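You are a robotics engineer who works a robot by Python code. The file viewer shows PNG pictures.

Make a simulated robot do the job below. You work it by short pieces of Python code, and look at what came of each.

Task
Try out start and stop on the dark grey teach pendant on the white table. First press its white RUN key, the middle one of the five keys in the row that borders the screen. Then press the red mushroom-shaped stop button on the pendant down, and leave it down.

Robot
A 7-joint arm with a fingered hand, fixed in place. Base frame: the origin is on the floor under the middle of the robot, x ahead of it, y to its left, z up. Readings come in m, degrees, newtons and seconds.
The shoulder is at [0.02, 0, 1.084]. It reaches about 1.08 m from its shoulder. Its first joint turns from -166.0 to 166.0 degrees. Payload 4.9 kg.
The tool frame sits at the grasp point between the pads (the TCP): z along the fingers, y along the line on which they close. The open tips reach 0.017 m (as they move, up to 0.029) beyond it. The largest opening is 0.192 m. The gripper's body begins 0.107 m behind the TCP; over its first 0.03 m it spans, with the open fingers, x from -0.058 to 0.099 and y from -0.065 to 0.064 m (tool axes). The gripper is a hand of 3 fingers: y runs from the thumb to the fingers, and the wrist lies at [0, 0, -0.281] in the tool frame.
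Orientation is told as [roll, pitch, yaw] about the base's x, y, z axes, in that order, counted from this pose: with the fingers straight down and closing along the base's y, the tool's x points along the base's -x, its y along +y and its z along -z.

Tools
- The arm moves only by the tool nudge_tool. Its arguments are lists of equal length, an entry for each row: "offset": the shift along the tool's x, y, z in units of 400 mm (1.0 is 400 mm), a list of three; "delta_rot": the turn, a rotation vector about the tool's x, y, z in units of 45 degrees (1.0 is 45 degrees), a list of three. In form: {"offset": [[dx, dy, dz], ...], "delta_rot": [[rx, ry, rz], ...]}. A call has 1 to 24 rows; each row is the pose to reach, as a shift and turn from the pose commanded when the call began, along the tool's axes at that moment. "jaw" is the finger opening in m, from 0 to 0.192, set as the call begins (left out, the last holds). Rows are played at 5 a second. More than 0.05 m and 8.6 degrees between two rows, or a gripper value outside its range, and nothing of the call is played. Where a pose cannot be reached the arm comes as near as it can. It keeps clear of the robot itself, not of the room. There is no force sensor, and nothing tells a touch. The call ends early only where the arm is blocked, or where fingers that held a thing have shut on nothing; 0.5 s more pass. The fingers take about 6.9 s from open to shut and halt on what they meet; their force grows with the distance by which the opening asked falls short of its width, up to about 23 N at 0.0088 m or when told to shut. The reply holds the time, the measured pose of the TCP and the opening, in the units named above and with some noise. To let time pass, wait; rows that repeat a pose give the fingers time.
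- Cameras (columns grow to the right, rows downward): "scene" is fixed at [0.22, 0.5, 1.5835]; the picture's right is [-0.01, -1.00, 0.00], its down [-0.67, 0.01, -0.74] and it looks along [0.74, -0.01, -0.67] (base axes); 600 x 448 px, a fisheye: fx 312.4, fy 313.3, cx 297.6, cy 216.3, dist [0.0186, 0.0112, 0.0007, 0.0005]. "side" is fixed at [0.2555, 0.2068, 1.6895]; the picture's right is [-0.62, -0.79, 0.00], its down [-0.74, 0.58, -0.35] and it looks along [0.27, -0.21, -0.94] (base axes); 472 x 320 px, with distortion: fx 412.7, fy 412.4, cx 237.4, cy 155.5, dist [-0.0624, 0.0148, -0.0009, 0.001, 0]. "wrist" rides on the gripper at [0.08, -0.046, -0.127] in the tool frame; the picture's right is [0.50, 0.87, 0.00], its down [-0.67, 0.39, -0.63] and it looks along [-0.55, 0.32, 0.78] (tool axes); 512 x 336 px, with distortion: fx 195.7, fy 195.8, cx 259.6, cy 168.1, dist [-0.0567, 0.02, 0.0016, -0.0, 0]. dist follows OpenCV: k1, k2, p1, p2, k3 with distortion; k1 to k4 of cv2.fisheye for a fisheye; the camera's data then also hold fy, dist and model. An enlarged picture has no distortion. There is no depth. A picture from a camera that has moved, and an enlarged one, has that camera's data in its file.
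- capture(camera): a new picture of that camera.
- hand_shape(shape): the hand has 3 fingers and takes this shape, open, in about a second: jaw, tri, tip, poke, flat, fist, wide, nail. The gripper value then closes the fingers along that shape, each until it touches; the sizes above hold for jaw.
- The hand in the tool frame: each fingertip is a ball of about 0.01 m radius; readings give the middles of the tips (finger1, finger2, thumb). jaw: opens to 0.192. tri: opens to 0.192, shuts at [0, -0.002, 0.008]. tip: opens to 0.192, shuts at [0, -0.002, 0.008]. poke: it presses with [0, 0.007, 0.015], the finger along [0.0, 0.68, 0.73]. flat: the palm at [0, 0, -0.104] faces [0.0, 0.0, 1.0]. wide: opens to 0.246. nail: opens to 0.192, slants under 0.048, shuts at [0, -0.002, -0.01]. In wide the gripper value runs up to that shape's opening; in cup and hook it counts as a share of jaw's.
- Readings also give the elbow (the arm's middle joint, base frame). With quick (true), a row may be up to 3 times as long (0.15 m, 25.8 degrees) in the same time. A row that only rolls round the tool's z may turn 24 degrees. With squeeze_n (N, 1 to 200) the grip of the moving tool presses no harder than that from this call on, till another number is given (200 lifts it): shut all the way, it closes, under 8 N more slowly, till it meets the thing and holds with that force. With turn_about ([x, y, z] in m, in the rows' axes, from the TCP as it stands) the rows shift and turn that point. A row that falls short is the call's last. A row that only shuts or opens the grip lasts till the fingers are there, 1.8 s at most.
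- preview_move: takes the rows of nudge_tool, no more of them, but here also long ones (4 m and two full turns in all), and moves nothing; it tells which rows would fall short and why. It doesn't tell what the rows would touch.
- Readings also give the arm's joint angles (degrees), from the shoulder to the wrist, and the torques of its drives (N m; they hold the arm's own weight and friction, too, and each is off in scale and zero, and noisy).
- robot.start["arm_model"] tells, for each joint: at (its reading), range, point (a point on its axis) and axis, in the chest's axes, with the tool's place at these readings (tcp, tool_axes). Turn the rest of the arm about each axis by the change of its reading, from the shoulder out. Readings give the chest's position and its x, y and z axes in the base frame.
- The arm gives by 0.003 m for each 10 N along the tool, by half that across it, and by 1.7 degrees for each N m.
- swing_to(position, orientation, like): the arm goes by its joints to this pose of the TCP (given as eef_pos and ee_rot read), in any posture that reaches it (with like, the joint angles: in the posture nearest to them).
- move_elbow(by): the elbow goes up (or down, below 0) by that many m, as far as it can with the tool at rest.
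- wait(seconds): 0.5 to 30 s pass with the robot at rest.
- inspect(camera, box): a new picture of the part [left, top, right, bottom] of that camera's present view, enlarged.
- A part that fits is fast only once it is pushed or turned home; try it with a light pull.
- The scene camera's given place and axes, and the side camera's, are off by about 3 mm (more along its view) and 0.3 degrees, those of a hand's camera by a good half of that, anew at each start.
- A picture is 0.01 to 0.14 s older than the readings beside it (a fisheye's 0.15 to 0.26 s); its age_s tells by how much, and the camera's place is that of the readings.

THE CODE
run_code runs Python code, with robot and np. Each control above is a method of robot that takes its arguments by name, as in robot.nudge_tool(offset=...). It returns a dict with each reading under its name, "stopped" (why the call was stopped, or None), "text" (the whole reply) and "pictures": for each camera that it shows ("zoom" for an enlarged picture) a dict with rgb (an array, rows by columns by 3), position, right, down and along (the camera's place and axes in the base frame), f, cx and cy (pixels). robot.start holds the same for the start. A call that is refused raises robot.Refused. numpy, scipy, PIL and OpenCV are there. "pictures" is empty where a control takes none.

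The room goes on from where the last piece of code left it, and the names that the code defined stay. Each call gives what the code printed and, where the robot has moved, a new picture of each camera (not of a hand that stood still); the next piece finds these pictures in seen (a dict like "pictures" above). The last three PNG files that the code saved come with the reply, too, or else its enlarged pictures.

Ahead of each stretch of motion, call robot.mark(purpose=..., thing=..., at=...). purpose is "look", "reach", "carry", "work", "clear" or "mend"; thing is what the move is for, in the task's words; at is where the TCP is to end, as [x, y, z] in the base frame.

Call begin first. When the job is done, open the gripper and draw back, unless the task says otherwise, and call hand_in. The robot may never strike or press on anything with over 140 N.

Request:
begin()

```text
The code runs in /workdir/runs/start0.
time: 0.0
eef_pos: [0.5393, -0.0952, 1.0509]
ee_rot: [0.0, 0.0, 0.0]
grip_width: 0.1917
shape: jaw
fingertips: [[0.091, 0.053, 0.0075], [-0.0913, 0.0534, 0.0075], [-0.0005, -0.1056, 0.0073]]
joint angles: [3.0, 6.2, 11.2, 90.5, 0.0, 72.1, -93.0]
joint torques: [0.52, -15.65, -25.48, -10.73, -1.34, 0.16, 0.06]
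elbow: [0.1306, -0.0019, 1.424]
chest position: [-0.0013, -0.0004, 1.0831]
chest axes: [[1.0, -0.0004, -0.0001], [0.0004, 1.0, 0.0], [0.0001, 0.0, 1.0]]
at 0 s; pictures: scene, wrist, side
```

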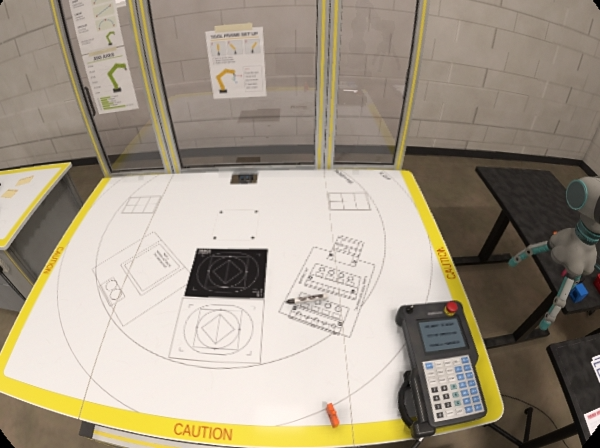

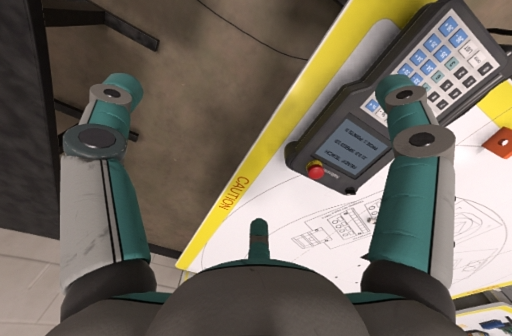

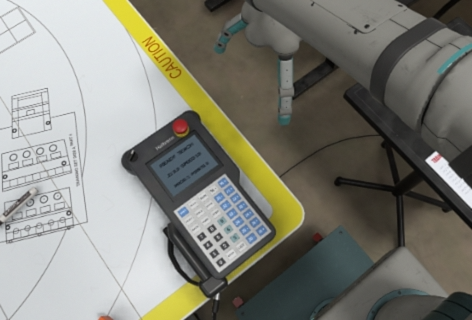

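```python
from PIL import Image
import cv2
print(robot.start.keys())
print(robot.start["arm_model"])
for k,v in robot.start['pictures'].items():
    print(k,{a:b for a,b in v.items() if a!='rgb'})
z1=robot.inspect(camera='side',box=[110,100,290,300])['pictures']['zoom']
z2=robot.inspect(camera='scene',box=[385,290,505,445])['pictures']['zoom']
z3=robot.inspect(camera='wrist',box=[280,0,512,200])['pictures']['zoom']
for z in (z1,z2,z3): print(z['rgb'].shape,{a:b for a,b in z.items() if a!='rgb'})
```

```text
dict_keys(['stopped', 'text', 'time', 'eef_pos', 'ee_rot', 'grip_width', 'shape', 'fingertips', 'joint angles', 'joint torques', 'elbow', 'chest position', 'chest axes', 'pictures', 'arm_model'])
{'at': [2.98, 6.21, 11.17, 90.49, -0.01, 72.13, -92.95], 'range': [[-164.0, 164.0], [-84.0, 118.0], [-26.0, 95.0], [2.0, 147.0], [-164.0, 164.0], [-115.0, 115.0], [-172.0, 172.0]], 'point': [[0.0199, 0.0, -0.1732], [0.0199, 0.0, 0.0002], [0.0395, -0.001, 0.18], [0.1312, -0.0058, 0.3408], [0.2714, -0.0131, 0.3372], [0.5402, -0.0954, 0.2493], [0.5402, -0.0954, 0.1793]], 'axis': [[0.0001, 0.0, -1.0], [0.0519, 0.9987, 0.0], [0.0519, 0.9987, 0.0], [0.0519, 0.9987, 0.0], [0.9505, -0.0494, -0.3068], [0.0519, 0.9987, -0.0001], [0.0002, -0.0001, -1.0]], 'slides': [False, False, False, False, False, False, False], 'tcp': [0.5402, -0.0954, -0.0318], 'tool_axes': [[-1.0, 0.0004, -0.0002], [0.0004, 1.0, -0.0001], [0.0002, -0.0001, -1.0]]}
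scene {'position': array([0.22  , 0.5   , 1.5835]), 'right': array([-0.0113, -0.9999,  0.    ]), 'down': array([-0.6735,  0.0076, -0.7392]), 'along': array([ 0.7391, -0.0084, -0.6735]), 'f': 312.4, 'cx': 297.6, 'cy': 216.3, 'fy': 313.3, 'dist': array([0.0186, 0.0112, 0.0007, 0.0005]), 'model': 'fisheye', 'age_s': 0.223}
wrist {'position': array([ 0.4605, -0.141 ,  1.1779]), 'right': array([-0.499 ,  0.8666, -0.0011]), 'down': array([0.6717, 0.3876, 0.6313]), 'along': array([ 0.5475,  0.3142, -0.7755]), 'f': 195.7, 'cx': 259.6, 'cy': 168.1, 'fy': 195.8, 'dist': array([-0.0567,  0.02  ,  0.0016, -0.    ,  0.    ]), 'model': 'radial', 'age_s': 0.045}
side {'position': array([0.2555, 0.2068, 1.6895]), 'right': array([-0.6153, -0.7883,  0.    ]), 'down': array([-0.7393,  0.577 , -0.3472]), 'along': array([ 0.2737, -0.2136, -0.9378]), 'f': 412.7, 'cx': 237.4, 'cy': 155.5, 'fy': 412.4, 'dist': array([-0.0624,  0.0148, -0.0009,  0.001 ,  0.    ]), 'model': 'radial', 'age_s': 0.025}
(319, 472, 3) {'position': array([0.2555, 0.2068, 1.6895]), 'right': array([-0.6153, -0.7883,  0.    ]), 'down': array([-0.7393,  0.577 , -0.3472]), 'along': array([ 0.2737, -0.2136, -0.9378]), 'f': 649.2, 'cx': 295.9, 'cy': 87.8, 'age_s': 0.025}
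(600, 600, 3) {'position': array([0.22  , 0.5   , 1.5835]), 'right': array([-0.0113, -0.9999,  0.    ]), 'down': array([-0.6735,  0.0076, -0.7392]), 'along': array([ 0.7391, -0.0084, -0.6735]), 'f': 739.5, 'cx': -163.8, 'cy': -181.9, 'age_s': 0.223}
(333, 512, 3) {'position': array([ 0.4605, -0.141 ,  1.1779]), 'right': array([-0.499 ,  0.8666, -0.0011]), 'down': array([0.6717, 0.3876, 0.6313]), 'along': array([ 0.5475,  0.3142, -0.7755]), 'f': 312.5, 'cx': 77.4, 'cy': 280.9, 'age_s': 0.045}
at 0 s; pictures: 002_zoom.png, 003_zoom.png, 004_zoom.png
```

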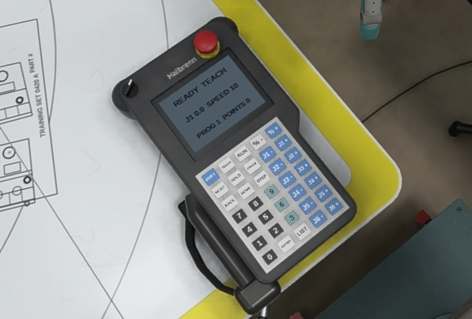

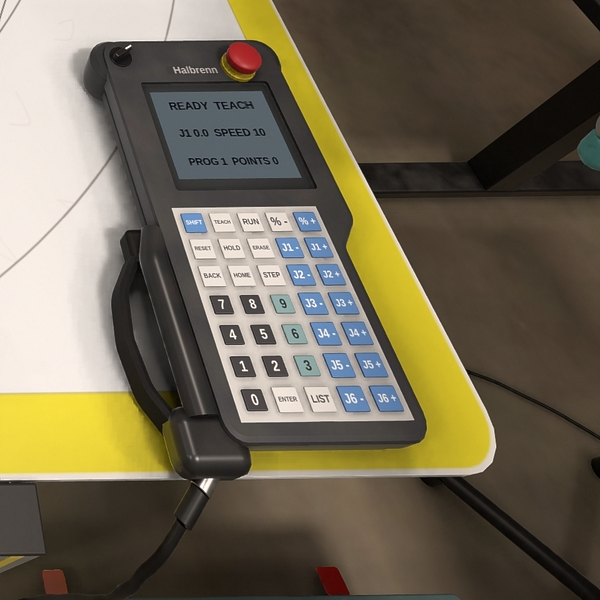

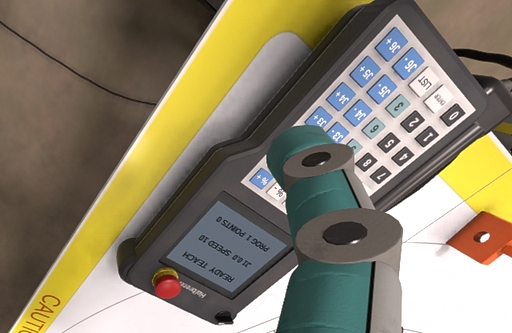

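```python
def zoom(cam,box,name=None,s=2):
    z=robot.inspect(camera=cam,box=box)['pictures']['zoom']
    if name:
        im=Image.fromarray(z['rgb']); im=im.resize((im.width*s,im.height*s),Image.BICUBIC); im.save(name)
    print(name,z['rgb'].shape,z['f'],z['cx'],z['cy'])
    return z
A=zoom('side',[170,170,280,280],'a.png')
B=zoom('scene',[420,350,490,425],'b.png')
C=zoom('wrist',[350,0,510,130],'c.png')
```

```text
a.png (319, 472, 3) 1184.3 272.0 -41.9
b.png (600, 600, 3) 1413.6 -599.2 -675.4
c.png (333, 512, 3) 474.5 -147.9 426.5
at 0 s; pictures: a.png, b.png, c.png
```

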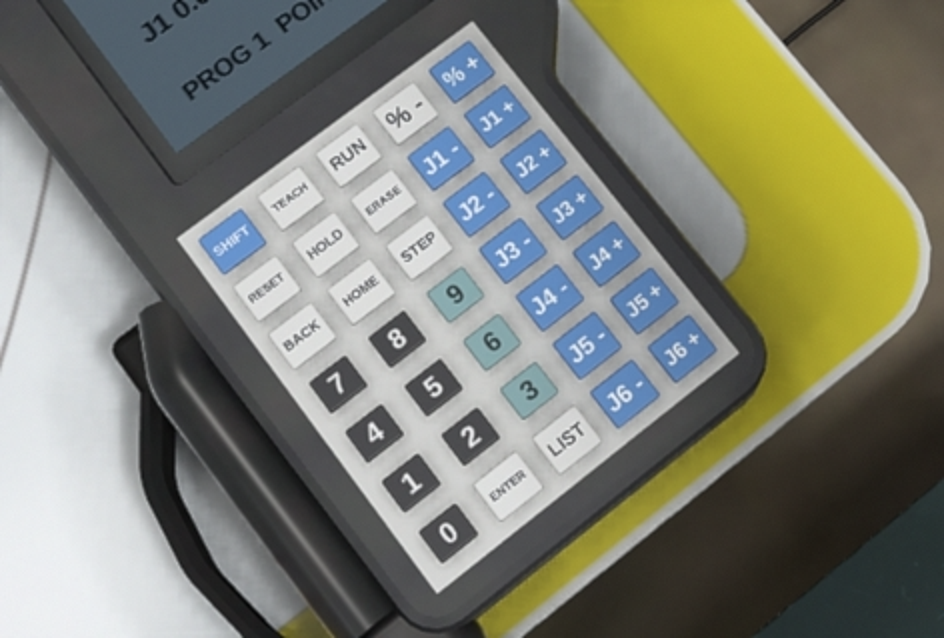

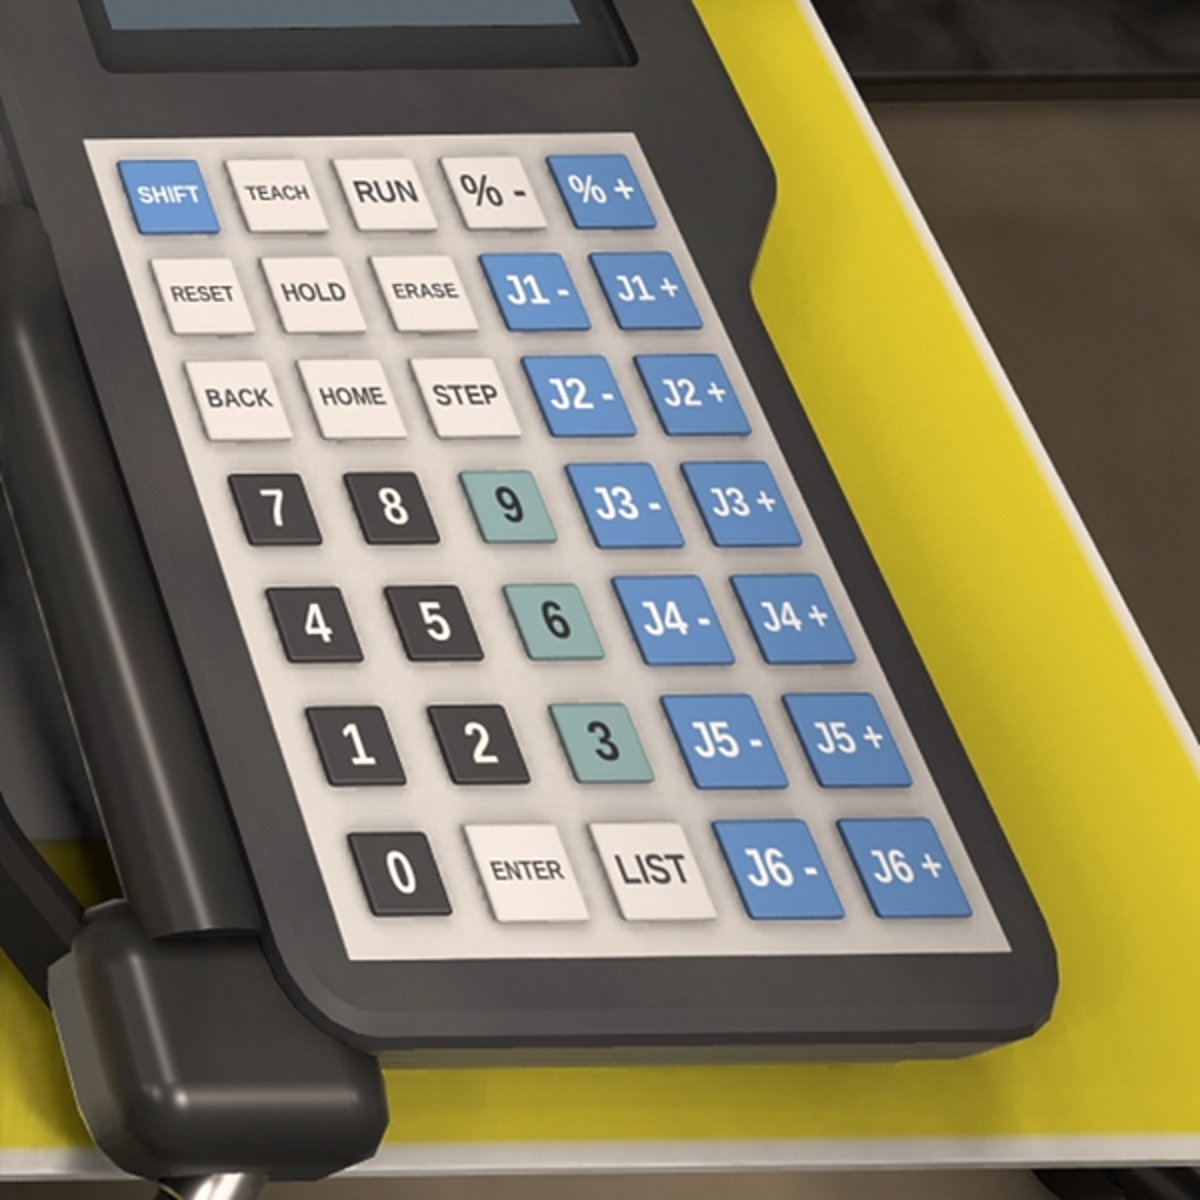

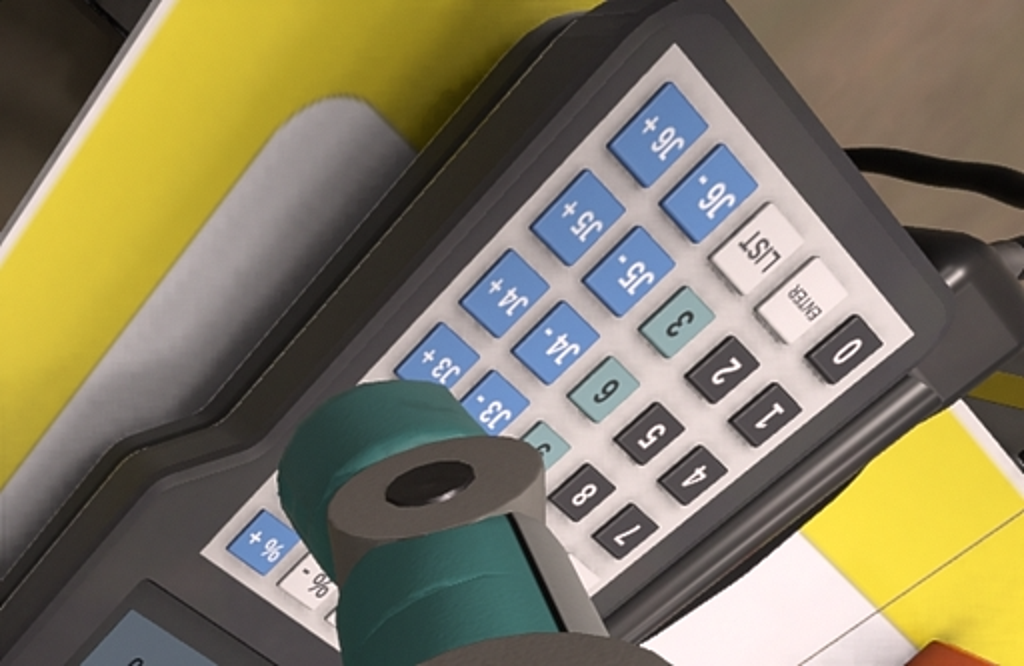

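```python
def ray(z,U,V,s=2):
    u=(U+0.5)/s-0.5; v=(V+0.5)/s-0.5
    d=z['along']+z['right']*(u-z['cx'])/z['f']+z['down']*(v-z['cy'])/z['f']
    return np.array(z['position']),d/np.linalg.norm(d)
def tri(rs):
    M=np.zeros((3,3));b=np.zeros(3)
    for p,d in rs:
        P=np.eye(3)-np.outer(d,d);M+=P;b+=P@p
    x=np.linalg.solve(M,b)
    return x,[round(1000*np.linalg.norm((np.eye(3)-np.outer(d,d))@(x-p)),1) for p,d in rs]
def proj(z,X,s=2):
    d=np.array(X)-z['position']
    u=z['cx']+z['f']*(d@z['right'])/(d@z['along']); v=z['cy']+z['f']*(d@z['down'])/(d@z['along'])
    return np.array([(u+.5)*s-.5,(v+.5)*s-.5])
np.set_printoptions(precision=4,suppress=True)
pts={'TL':((177,239),(83,139),None),'TR':((473,22),(634,133),(200,552)),'BR':((739,352),(1011,951),(675,44)),'BL':((438,594),(350,960),(914,334)),
'RUN':((349,154),(385,193),None),'%+':((462,71),(601,191),(264,542)),'J6+':((682,349),(905,867),(658,133)),'0':((448,533),(400,873),(844,349)),'7':((338,385),(275,508),(626,531)),'6':((492,342),(555,621),(604,389)),'SHIFT':((232,241),(168,196),None)}
P={}
for k,v in pts.items():
    rs=[ray(z,*p) for z,p in zip((A,B,C),v) if p]
    P[k]=tri(rs)[0]
    print(k,*tri(rs), '| AB',*tri(rs[:2]), *(('| AC',*tri([rs[0],rs[2]]),'| BC',*tri(rs[1:])) if len(rs)==3 else ()))
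A2=zoom('side',[140,100,220,154],'a.png')
B2=zoom('scene',[425,290,475,340],'b.png')
C2=zoom('wrist',[280,140,365,196],'c.png')
```

```text
TL [0.4748 0.1958 0.8762] [np.float64(2.4), np.float64(2.4)] | AB [0.4748 0.1958 0.8762] [np.float64(2.4), np.float64(2.4)]
TR [0.4794 0.0628 0.8679] [np.float64(2.5), np.float64(5.0), np.float64(4.5)] | AB [0.4738 0.0668 0.8785] [np.float64(2.3), np.float64(2.3)] | AC [0.4822 0.065  0.864 ] [np.float64(2.0), np.float64(2.0)] | BC [0.4795 0.0611 0.8688] [np.float64(4.5), np.float64(4.5)]
BR [0.3276 0.0637 0.8665] [np.float64(1.5), np.float64(6.5), np.float64(6.1)] | AB [0.3235 0.0669 0.8782] [np.float64(2.8), np.float64(2.8)] | AC [0.3299 0.066  0.8629] [np.float64(2.7), np.float64(2.7)] | BC [0.3279 0.0626 0.8669] [np.float64(6.2), np.float64(6.2)]
BL [0.3276 0.1945 0.865 ] [np.float64(1.9), np.float64(6.0), np.float64(5.8)] | AB [0.3235 0.1962 0.8767] [np.float64(2.5), np.float64(2.5)] | AC [0.3297 0.1974 0.8618] [np.float64(2.7), np.float64(2.7)] | BC [0.328  0.193  0.8653] [np.float64(5.8), np.float64(5.8)]
RUN [0.4618 0.1307 0.8781] [np.float64(2.6), np.float64(2.6)] | AB [0.4618 0.1307 0.8781] [np.float64(2.6), np.float64(2.6)]
%+ [0.4665 0.0776 0.8692] [np.float64(2.3), np.float64(5.1), np.float64(4.4)] | AB [0.4613 0.0811 0.8792] [np.float64(2.6), np.float64(2.6)] | AC [0.4692 0.0798 0.8657] [np.float64(1.9), np.float64(1.9)] | BC [0.4664 0.0759 0.8699] [np.float64(4.6), np.float64(4.6)]
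J6+ [0.3404 0.0782 0.8678] [np.float64(2.2), np.float64(6.2), np.float64(5.5)] | AB [0.3361 0.0821 0.8813] [np.float64(2.6), np.float64(2.6)] | AC [0.3425 0.0808 0.8636] [np.float64(2.2), np.float64(2.2)] | BC [0.3408 0.0766 0.8684] [np.float64(5.7), np.float64(5.7)]
0 [0.3408 0.1796 0.8669] [np.float64(2.2), np.float64(6.1), np.float64(5.3)] | AB [0.3367 0.1817 0.8793] [np.float64(2.7), np.float64(2.7)] | AC [0.343  0.1825 0.8635] [np.float64(2.2), np.float64(2.2)] | BC [0.3411 0.1779 0.8672] [np.float64(5.5), np.float64(5.5)]
7 [0.4039 0.1793 0.8673] [np.float64(2.4), np.float64(5.4), np.float64(4.9)] | AB [0.399  0.1816 0.8791] [np.float64(2.4), np.float64(2.4)] | AC [0.4062 0.1822 0.864 ] [np.float64(2.2), np.float64(2.2)] | BC [0.4042 0.1774 0.8678] [np.float64(4.9), np.float64(4.9)]
6 [0.3827 0.1285 0.8678] [np.float64(2.3), np.float64(5.9), np.float64(5.2)] | AB [0.378  0.1316 0.88  ] [np.float64(2.6), np.float64(2.6)] | AC [0.3851 0.1312 0.8642] [np.float64(2.2), np.float64(2.2)] | BC [0.383  0.1268 0.8684] [np.float64(5.3), np.float64(5.3)]
SHIFT [0.4618 0.1811 0.8779] [np.float64(2.6), np.float64(2.6)] | AB [0.4618 0.1811 0.8779] [np.float64(2.6), np.float64(2.6)]
a.png (319, 472, 3) 2420.4 573.8 327.0
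b.png (600, 600, 3) 2238.2 -939.7 -503.7
c.png (333, 512, 3) 1144.7 -117.2 167.6
at 0 s; pictures: a.png, b.png, c.png
```

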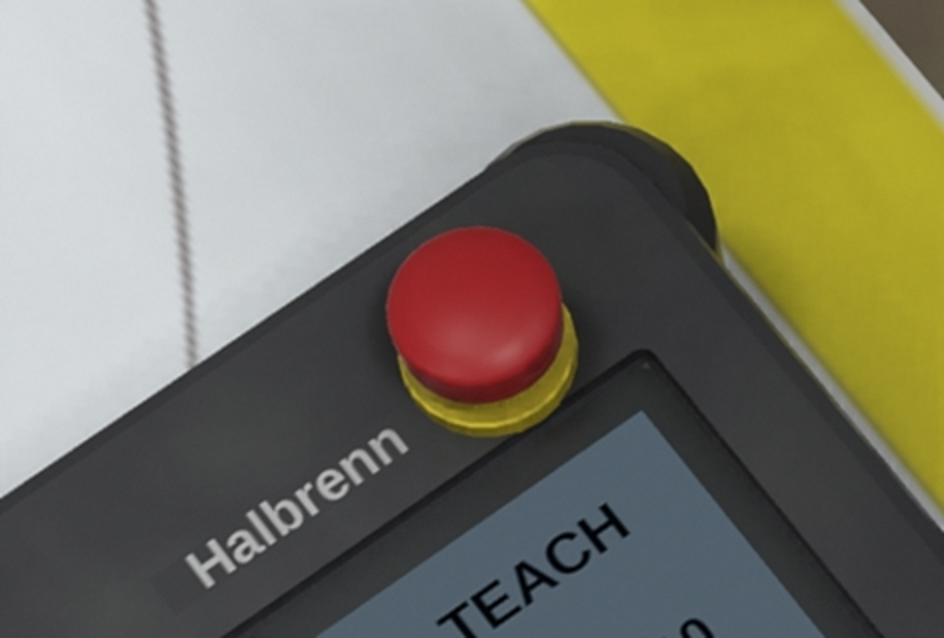

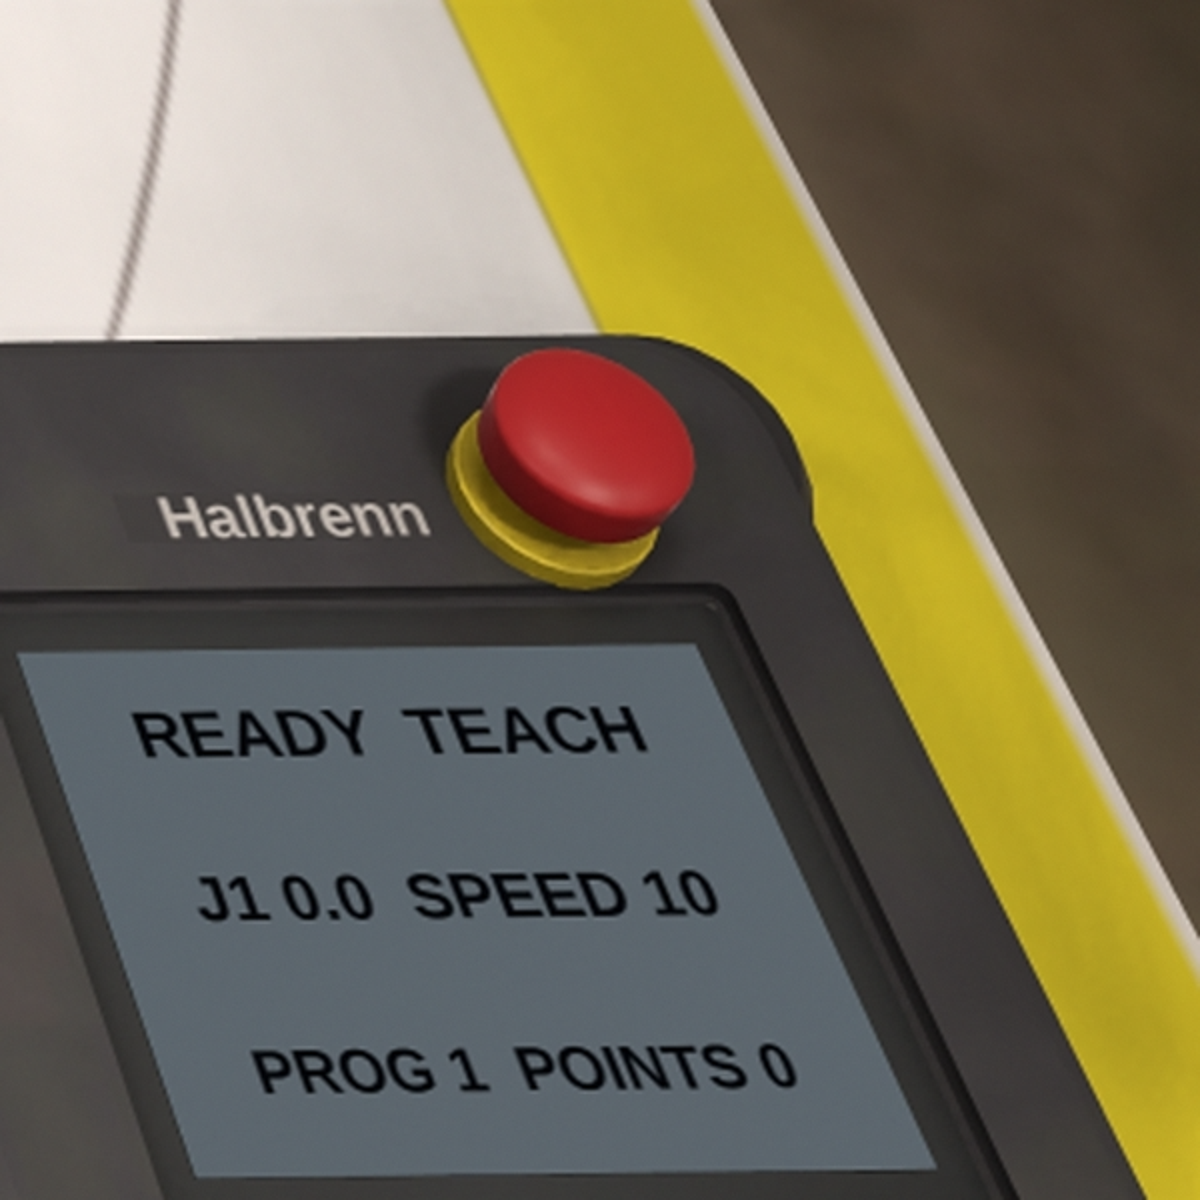

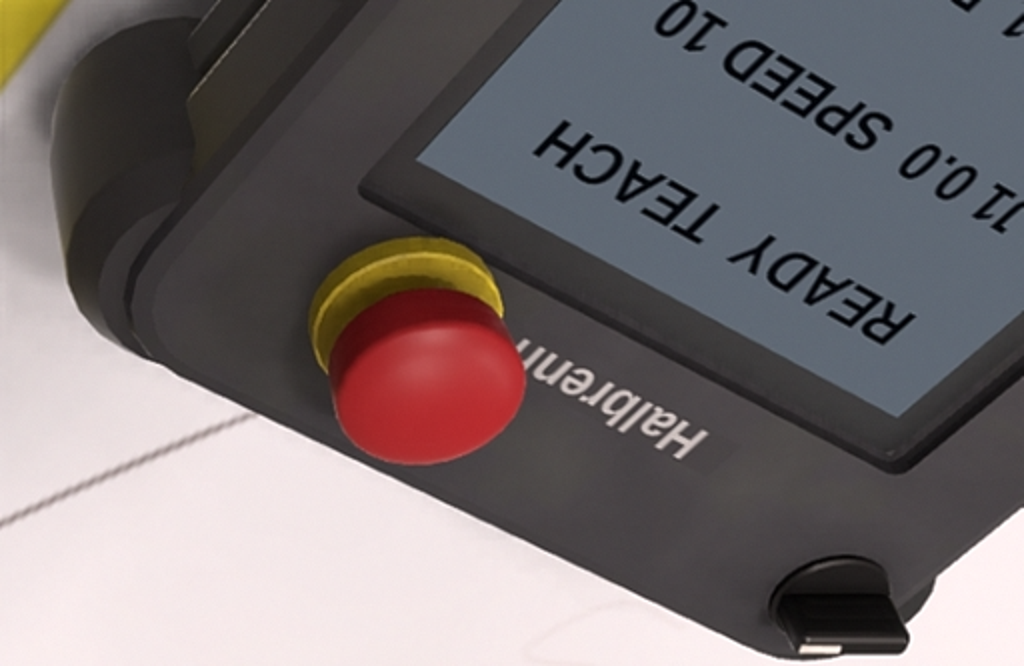

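```python
pts2={'scrTR':((642,410),(696,643),(416,159)),'stop':((474,303),(590,432),(431,394)),'scrTL':(None,(17,653),(899,416))}
for k,v in pts2.items():
    rs=[ray(z,*p) for z,p in zip((A2,B2,C2),v) if p]
    P[k]=tri(rs)[0]; print(k,*tri(rs))
robot.mark(purpose='reach',thing='white RUN key of the teach pendant',at=[0.467,0.125,0.93])
r=robot.hand_shape(shape='poke')
print(r['text'])
```

```text
scrTR [0.5916 0.0605 0.8649] [np.float64(2.7), np.float64(3.9), np.float64(3.1)]
stop [0.6165 0.077  0.8903] [np.float64(2.3), np.float64(3.6), np.float64(2.6)]
scrTL [0.5922 0.1733 0.8631] [np.float64(3.4), np.float64(3.4)]
time: 1.6
eef_pos: [0.5393, -0.0952, 1.051]
ee_rot: [0.0, 0.0, 0.0]
grip_width: 0.0002
shape: poke
fingertips: [[0.0247, 0.0136, -0.0363], [-0.023, 0.0139, -0.0368], [-0.0001, 0.0029, 0.0067]]
joint angles: [3.0, 6.2, 11.2, 90.5, 0.0, 72.1, -93.0]
joint torques: [0.38, -15.78, -25.23, -10.47, -1.39, 0.05, 0.09]
elbow: [0.1306, -0.0019, 1.424]
chest position: [-0.0013, -0.0004, 1.0831]
chest axes: [[1.0, -0.0004, -0.0001], [0.0004, 1.0, 0.0], [0.0001, 0.0, 1.0]]
at 2 s; pictures: scene, wrist, side
```

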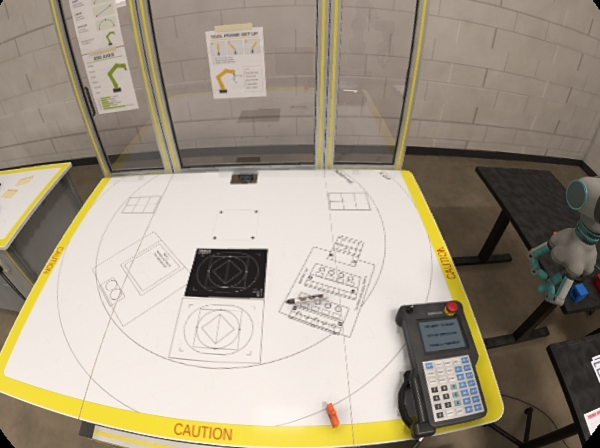

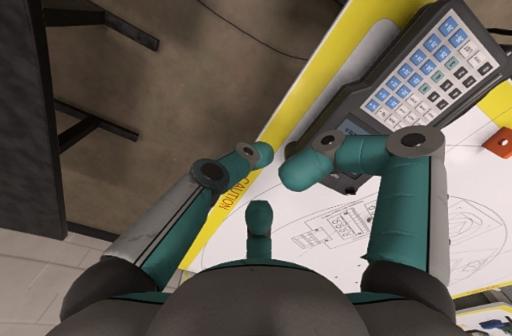

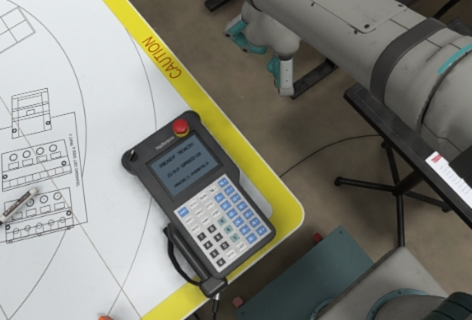

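```python
from scipy.spatial.transform import Rotation as Rot, Slerp
R0=np.diag([-1.,1,-1])
def Rof(rpy): return Rot.from_euler('xyz',rpy,degrees=True).as_matrix()@R0
def tipsw(r): return np.array(r['eef_pos'])+np.array(r['fingertips'])@Rof(r['ee_rot']).T
def draw(z,name,Xs,rad=0.01,s=2):
    im=cv2.resize(z['rgb'],None,fx=s,fy=s,interpolation=cv2.INTER_CUBIC)
    for X in Xs:
        p=proj(z,X,s); d=(np.array(X)-z['position'])@z['along']
        cv2.drawMarker(im,tuple(int(round(a)) for a in p),(255,0,0),cv2.MARKER_CROSS,10,1)
        if rad:
            v=np.array(X)-z['position'];v/=np.linalg.norm(v);a=np.cross(v,z['right']);a/=np.linalg.norm(a);b=np.cross(v,a)
            q=np.array([proj(z,np.array(X)+rad*(np.cos(t)*a+np.sin(t)*b),s) for t in np.linspace(0,2*np.pi,40)])
            cv2.polylines(im,[q.round().astype(np.int32)],True,(255,0,0),1)
    Image.fromarray(im).save(name)
T=tipsw(r)
H1=zoom('side',[210,0,330,110]);H2=zoom('scene',[515,225,600,315]);H3=zoom('wrist',[190,110,350,230])
draw(H1,'a.png',T);draw(H2,'b.png',T);draw(H3,'c.png',T)
```

```text
None (319, 472, 3) 1178.9 141.9 448.9
None (600, 600, 3) 965.4 -793.9 57.2
None (333, 512, 3) 534.4 226.6 161.5
at 2 s; pictures: a.png, b.png, c.png
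```

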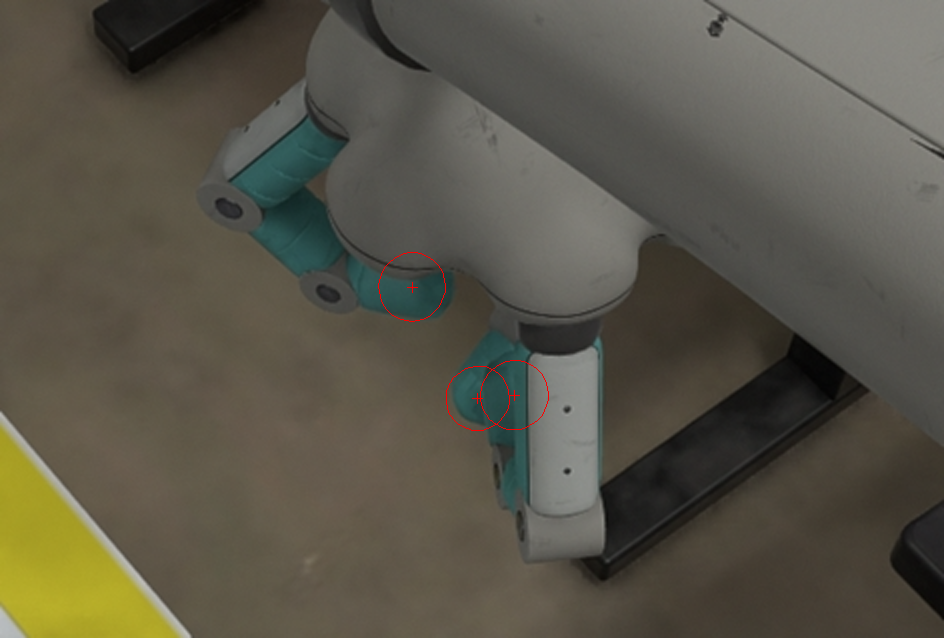

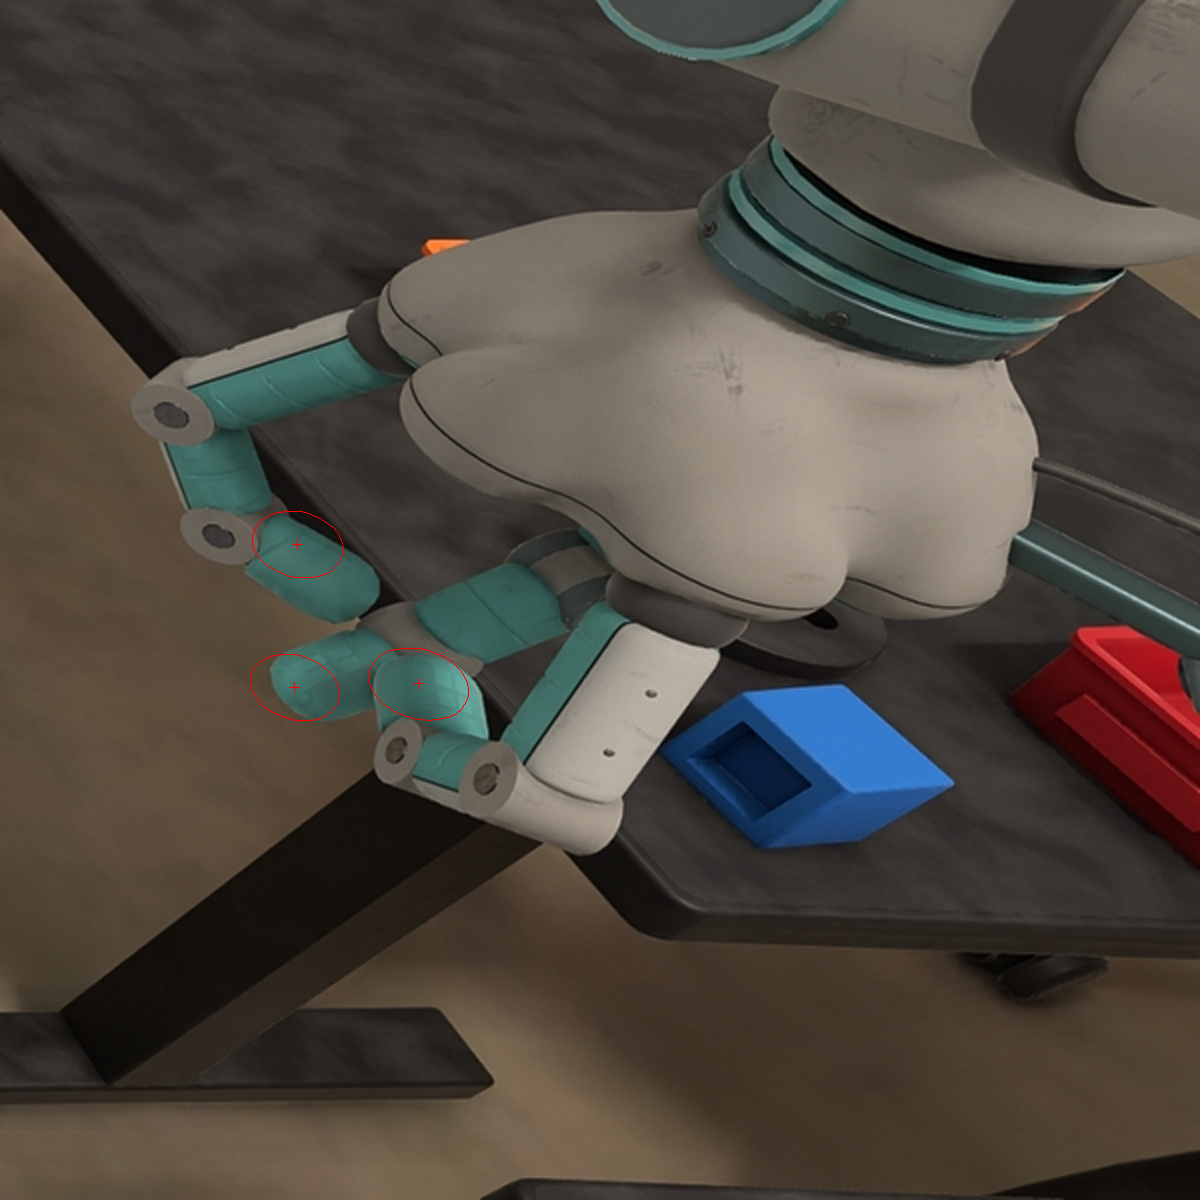

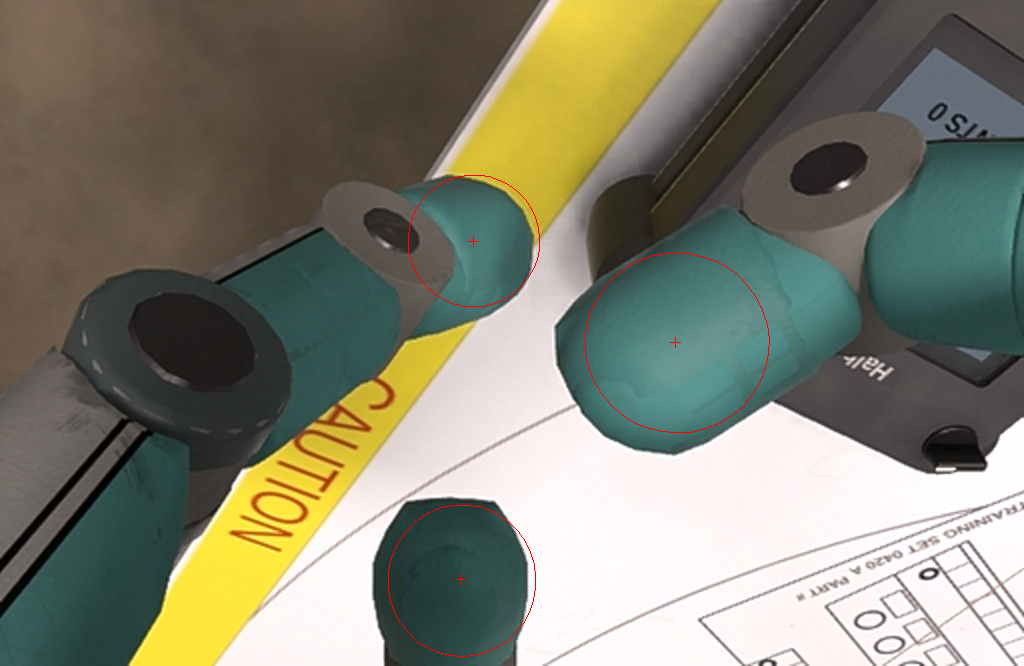

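```python
rr=robot.capture(camera='wrist'); print(rr['text'])
def quad(z,guess,s=2):
    # refine the corners of the bright keypad plate by edge fits; guess in s-scaled px
    from scipy.ndimage import map_coordinates
    g=z['rgb'].astype(float).mean(2)
    q=(np.array(guess,float)+.5)/s-.5
    for it,w in enumerate((5,2.5)):
        c=q.mean(0);L=[]
        for i in range(4):
            a,b=q[i],q[(i+1)%4];t=(b-a)/np.linalg.norm(b-a);n=np.array([-t[1],t[0]])
            if n@(c-a)<0:n=-n
            E=[]
            for f in np.linspace(.04,.96,60):
                p=a+f*(b-a);ss=np.arange(-w,w+.01,.1)
                v=map_coordinates(g,[p[1]+ss*n[1],p[0]+ss*n[0]],order=1)
                if v[-1]-v[0]<40: continue
                k=np.argmax(v>(v[0]+v.max())/2);E.append(p+ss[k]*n)
            l=cv2.fitLine(np.array(E,np.float32),cv2.DIST_HUBER,0.3,.01,.01).ravel()
            L.append(np.cross([l[2],l[3],1],[l[2]+l[0],l[3]+l[1],1]))
        q=np.array([(lambda h:h[:2]/h[2])(np.cross(L[i-1],L[i])) for i in range(4)])
    return (q+.5)*s-.5
names=['TL','TR','BR','BL']
C3=zoom('wrist',[350,0,510,140],'c.png')
qA=quad(A,[pts[k][0] for k in names]);qB=quad(B,[pts[k][1] for k in names])
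def onz(z,uv,h):
    p,d=ray(z,*uv);return p+d*(h-p[2])/d[2]
g=[onz(C,pts[k][2],0.865) for k in names[1:]];g=[g[0]+g[2]-g[1]]+g
qC=quad(C3,[proj(C3,x) for x in g])
print(qA,qB,qC)
from scipy.optimize import least_squares
def adj(z,e):
    M=np.array([z['right'],z['down'],z['along']]).T
    M2=M@Rot.from_rotvec(e[3:]).as_matrix()
    o=dict(z);o['position']=z['position']+M@e[:3];o['right'],o['down'],o['along']=M2.T;return o
def corners(p):
    c,s_=np.cos(p[3]),np.sin(p[3]);ex=np.array([c,s_,p[6]]);ey=np.array([-s_,c,p[7]])
    return {k:p[:3]+a*p[4]/2*ex+b*p[5]/2*ey for k,(a,b) in zip(names,[(1,1),(1,-1),(-1,-1),(-1,1)])}
obs=[(0,A,k,u) for k,u in zip(names,qA)]+[(1,B,k,u) for k,u in zip(names,qB)]+[(2,C3,k,u) for k,u in zip(names,qC)]
for k in ['RUN','%+','J6+','0','7','6','SHIFT']:
    obs+=[(i,z,k,p) for i,(z,p) in enumerate(zip((A,B,C),pts[k])) if p]
for k in pts2:
    obs+=[(i,z,k,p) for i,(z,p) in enumerate(zip((A2,B2,C2),pts2[k])) if p]
def BA():
    free=sorted({o[2] for o in obs}-set(names))
    sg=np.array([.002,.002,.004]+[np.radians(.2)]*3);sg=np.r_[sg,sg,sg*.55]
    def un(x):
        X=corners(x[18:26]);X.update({k:x[26+3*i:29+3*i] for i,k in enumerate(free)});return X
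    def f(x):
        X=un(x)
        return np.r_[np.concatenate([(proj(adj(z,x[6*i:6*i+6]),X[k])-np.array(u))/(6 if k=='stop' else 1.0 if k in names else 1.5) for i,z,k,u in obs]),x[:18]/sg,x[24:26]/0.01]
    x0=np.r_[np.zeros(18),.403,.129,.866,0,.152,.131,0,0,np.concatenate([P[k] for k in free])]
    s=least_squares(f,x0,x_scale=0.001);X=un(s.x);sd=np.sqrt(np.diag(np.linalg.inv(s.jac.T@s.jac)))
    print('cost',s.cost,len(s.fun),'cam',(s.x[:18]/sg).round(1),'pad',s.x[18:26])
    for i,k in enumerate(free):print(k,X[k],sd[26+3*i:29+3*i])
    return X,s.x
X,xs=BA()
cmd_p=np.array([0.5393,-0.0952,1.051]);cmd_R=Rof([0,0,0])
def rows(poses):
    return dict(offset=[(cmd_R.T@(p-cmd_p)/0.4).tolist() for p,R in poses],delta_rot=[(Rot.from_matrix(cmd_R.T@R).as_rotvec(degrees=True)/45).tolist() for p,R in poses])
def line(p1,R1,n,ease=True):
    rv=Rot.from_matrix(cmd_R.T@R1).as_rotvec();o=[]
    for t in np.arange(1,n+1)/n:
        s=t*t*(3-2*t) if ease else t
        o.append((cmd_p+s*(p1-cmd_p),cmd_R@Rot.from_rotvec(rv*s).as_matrix()))
    return o
def go(poses):
    global cmd_p,cmd_R
    r=robot.nudge_tool(**rows(poses));cmd_p,cmd_R=poses[-1];print(r['text']);print('cmd',cmd_p,'stopped',r['stopped']);return r
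Rp=Rof([-20,0,0]);tip=np.array([0,0.0035,0.007])
hover=X['RUN']+[0,0,0.01+0.035]-Rp@tip
print(hover,Rp@np.array([0,.68,.73]))
print(robot.preview_move(**rows(line(hover,Rp,12)))['text'])
```

```text
taken
c.png (333, 512, 3) 441.7 -102.3 397.0
[[176.0397 238.0958]
 [472.0935  20.3732]
 [739.1075 352.6998]
 [436.6192 593.5128]] [[  82.4782  139.2986]
 [ 633.2353  132.4195]
 [1011.822   951.2913]
 [ 349.3116  959.7231]] [[478.246  669.9842]
 [255.9835 514.2531]
 [698.2747  39.0345]
 [921.4083 310.6331]]
cost 7.138587865966361 98 cam [-0.3 -0.1  0.5  0.1 -0.5 -0.1 -0.7 -0.1  1.4  1.1 -1.   1.  -0.1 -0.3
 -1.4  0.6  0.4 -0.3] pad [ 0.406   0.1314  0.864  -0.0018  0.153   0.1314  0.0003 -0.0018]
%+ [0.4689 0.0805 0.8659] [0.0014 0.0013 0.0023]
0 [0.3427 0.1822 0.8657] [0.0014 0.0014 0.0023]
6 [0.3847 0.1312 0.866 ] [0.0014 0.0014 0.0023]
7 [0.4059 0.1822 0.8659] [0.0014 0.0014 0.0023]
J6+ [0.3423 0.0806 0.8659] [0.0014 0.0013 0.0023]
RUN [0.4695 0.1307 0.8649] [0.0015 0.0015 0.0028]
SHIFT [0.4693 0.182  0.8654] [0.0015 0.0015 0.0027]
scrTL [0.5955 0.1788 0.8599] [0.0016 0.0015 0.0024]
scrTR [0.5954 0.0634 0.8602] [0.0016 0.0013 0.0024]
stop [0.6204 0.0801 0.8862] [0.0018 0.0015 0.0026]
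[0.4695 0.1298 0.9177] [ 0.      0.3893 -0.9185]
every row is in reach
fingertips at the last pose, as now bent (base frame): [[0.447, 0.155, 0.948], [0.494, 0.155, 0.948], [0.471, 0.13, 0.911]]
at 2 s; pictures: scene, wrist, side, c.png
```

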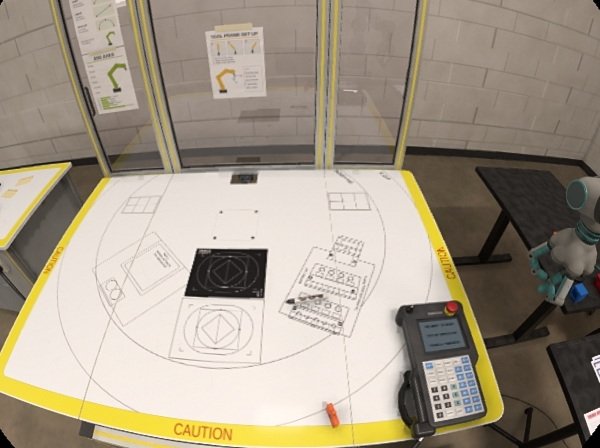

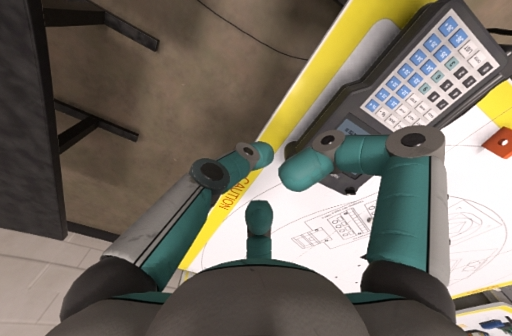

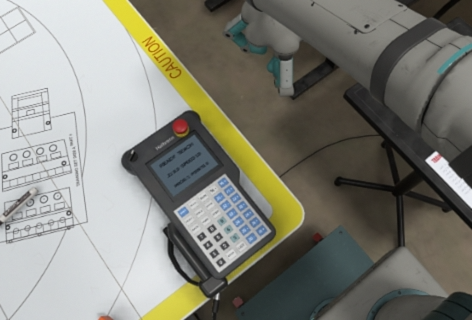

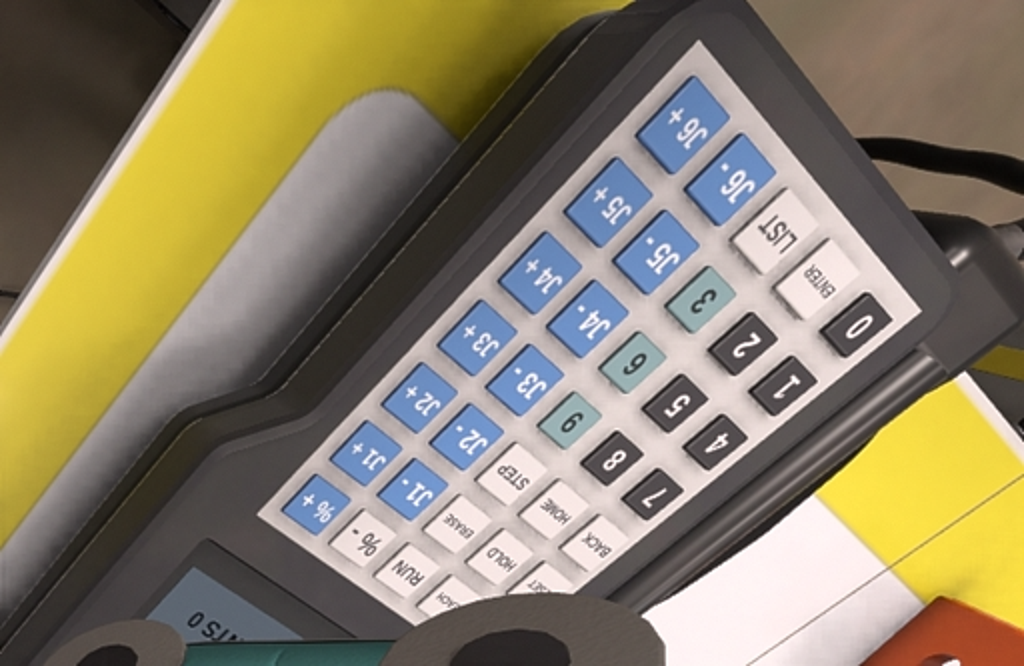

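```python
robot.mark(purpose='reach',thing='white RUN key of the teach pendant',at=hover.tolist())
r=go(line(hover,Rp,12))
print(tipsw(r))
D=zoom('wrist',[170,0,400,190],'a.png')
print({a:b for a,b in D.items() if a!='rgb'})
draw(D,'b.png',[X[k] for k in X],rad=0)
```

```text
time: 4.5
eef_pos: [0.4694, 0.1284, 0.9174]
ee_rot: [-20.1, 0.2, 0.1]
grip_width: 0.0002
shape: poke
fingertips: [[0.0248, 0.0137, -0.0391], [-0.0256, 0.0139, -0.0382], [-0.0001, 0.0, 0.0075]]
joint angles: [-34.0, 5.9, 21.3, 102.7, -18.6, 62.8, -45.7]
joint torques: [0.79, -15.54, -24.38, -9.17, -1.3, 0.61, 0.04]
elbow: [0.1332, 0.0766, 1.4072]
joints allow a turn about the tool's z of: [210.0, -120.0]
chest position: [-0.0013, -0.0003, 1.0831]
chest axes: [[1.0, -0.0004, -0.0001], [0.0004, 1.0, -0.0001], [0.0001, 0.0001, 1.0]]
cmd [0.4695 0.1298 0.9177] stopped None
[[0.4447 0.1547 0.9495]
 [0.4951 0.1546 0.9484]
 [0.4695 0.1258 0.9104]]
a.png (333, 512, 3) 328.4 211.1 295.3
{'position': array([0.3904, 0.1299, 1.0541]), 'right': array([-0.501 ,  0.8132, -0.2963]), 'down': array([0.6716, 0.5812, 0.4595]), 'along': array([ 0.546 ,  0.0312, -0.8373]), 'f': 328.4, 'cx': 211.1, 'cy': 295.3, 'age_s': 0.043}
at 4 s; pictures: scene, wrist, side, a.png, b.png
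```

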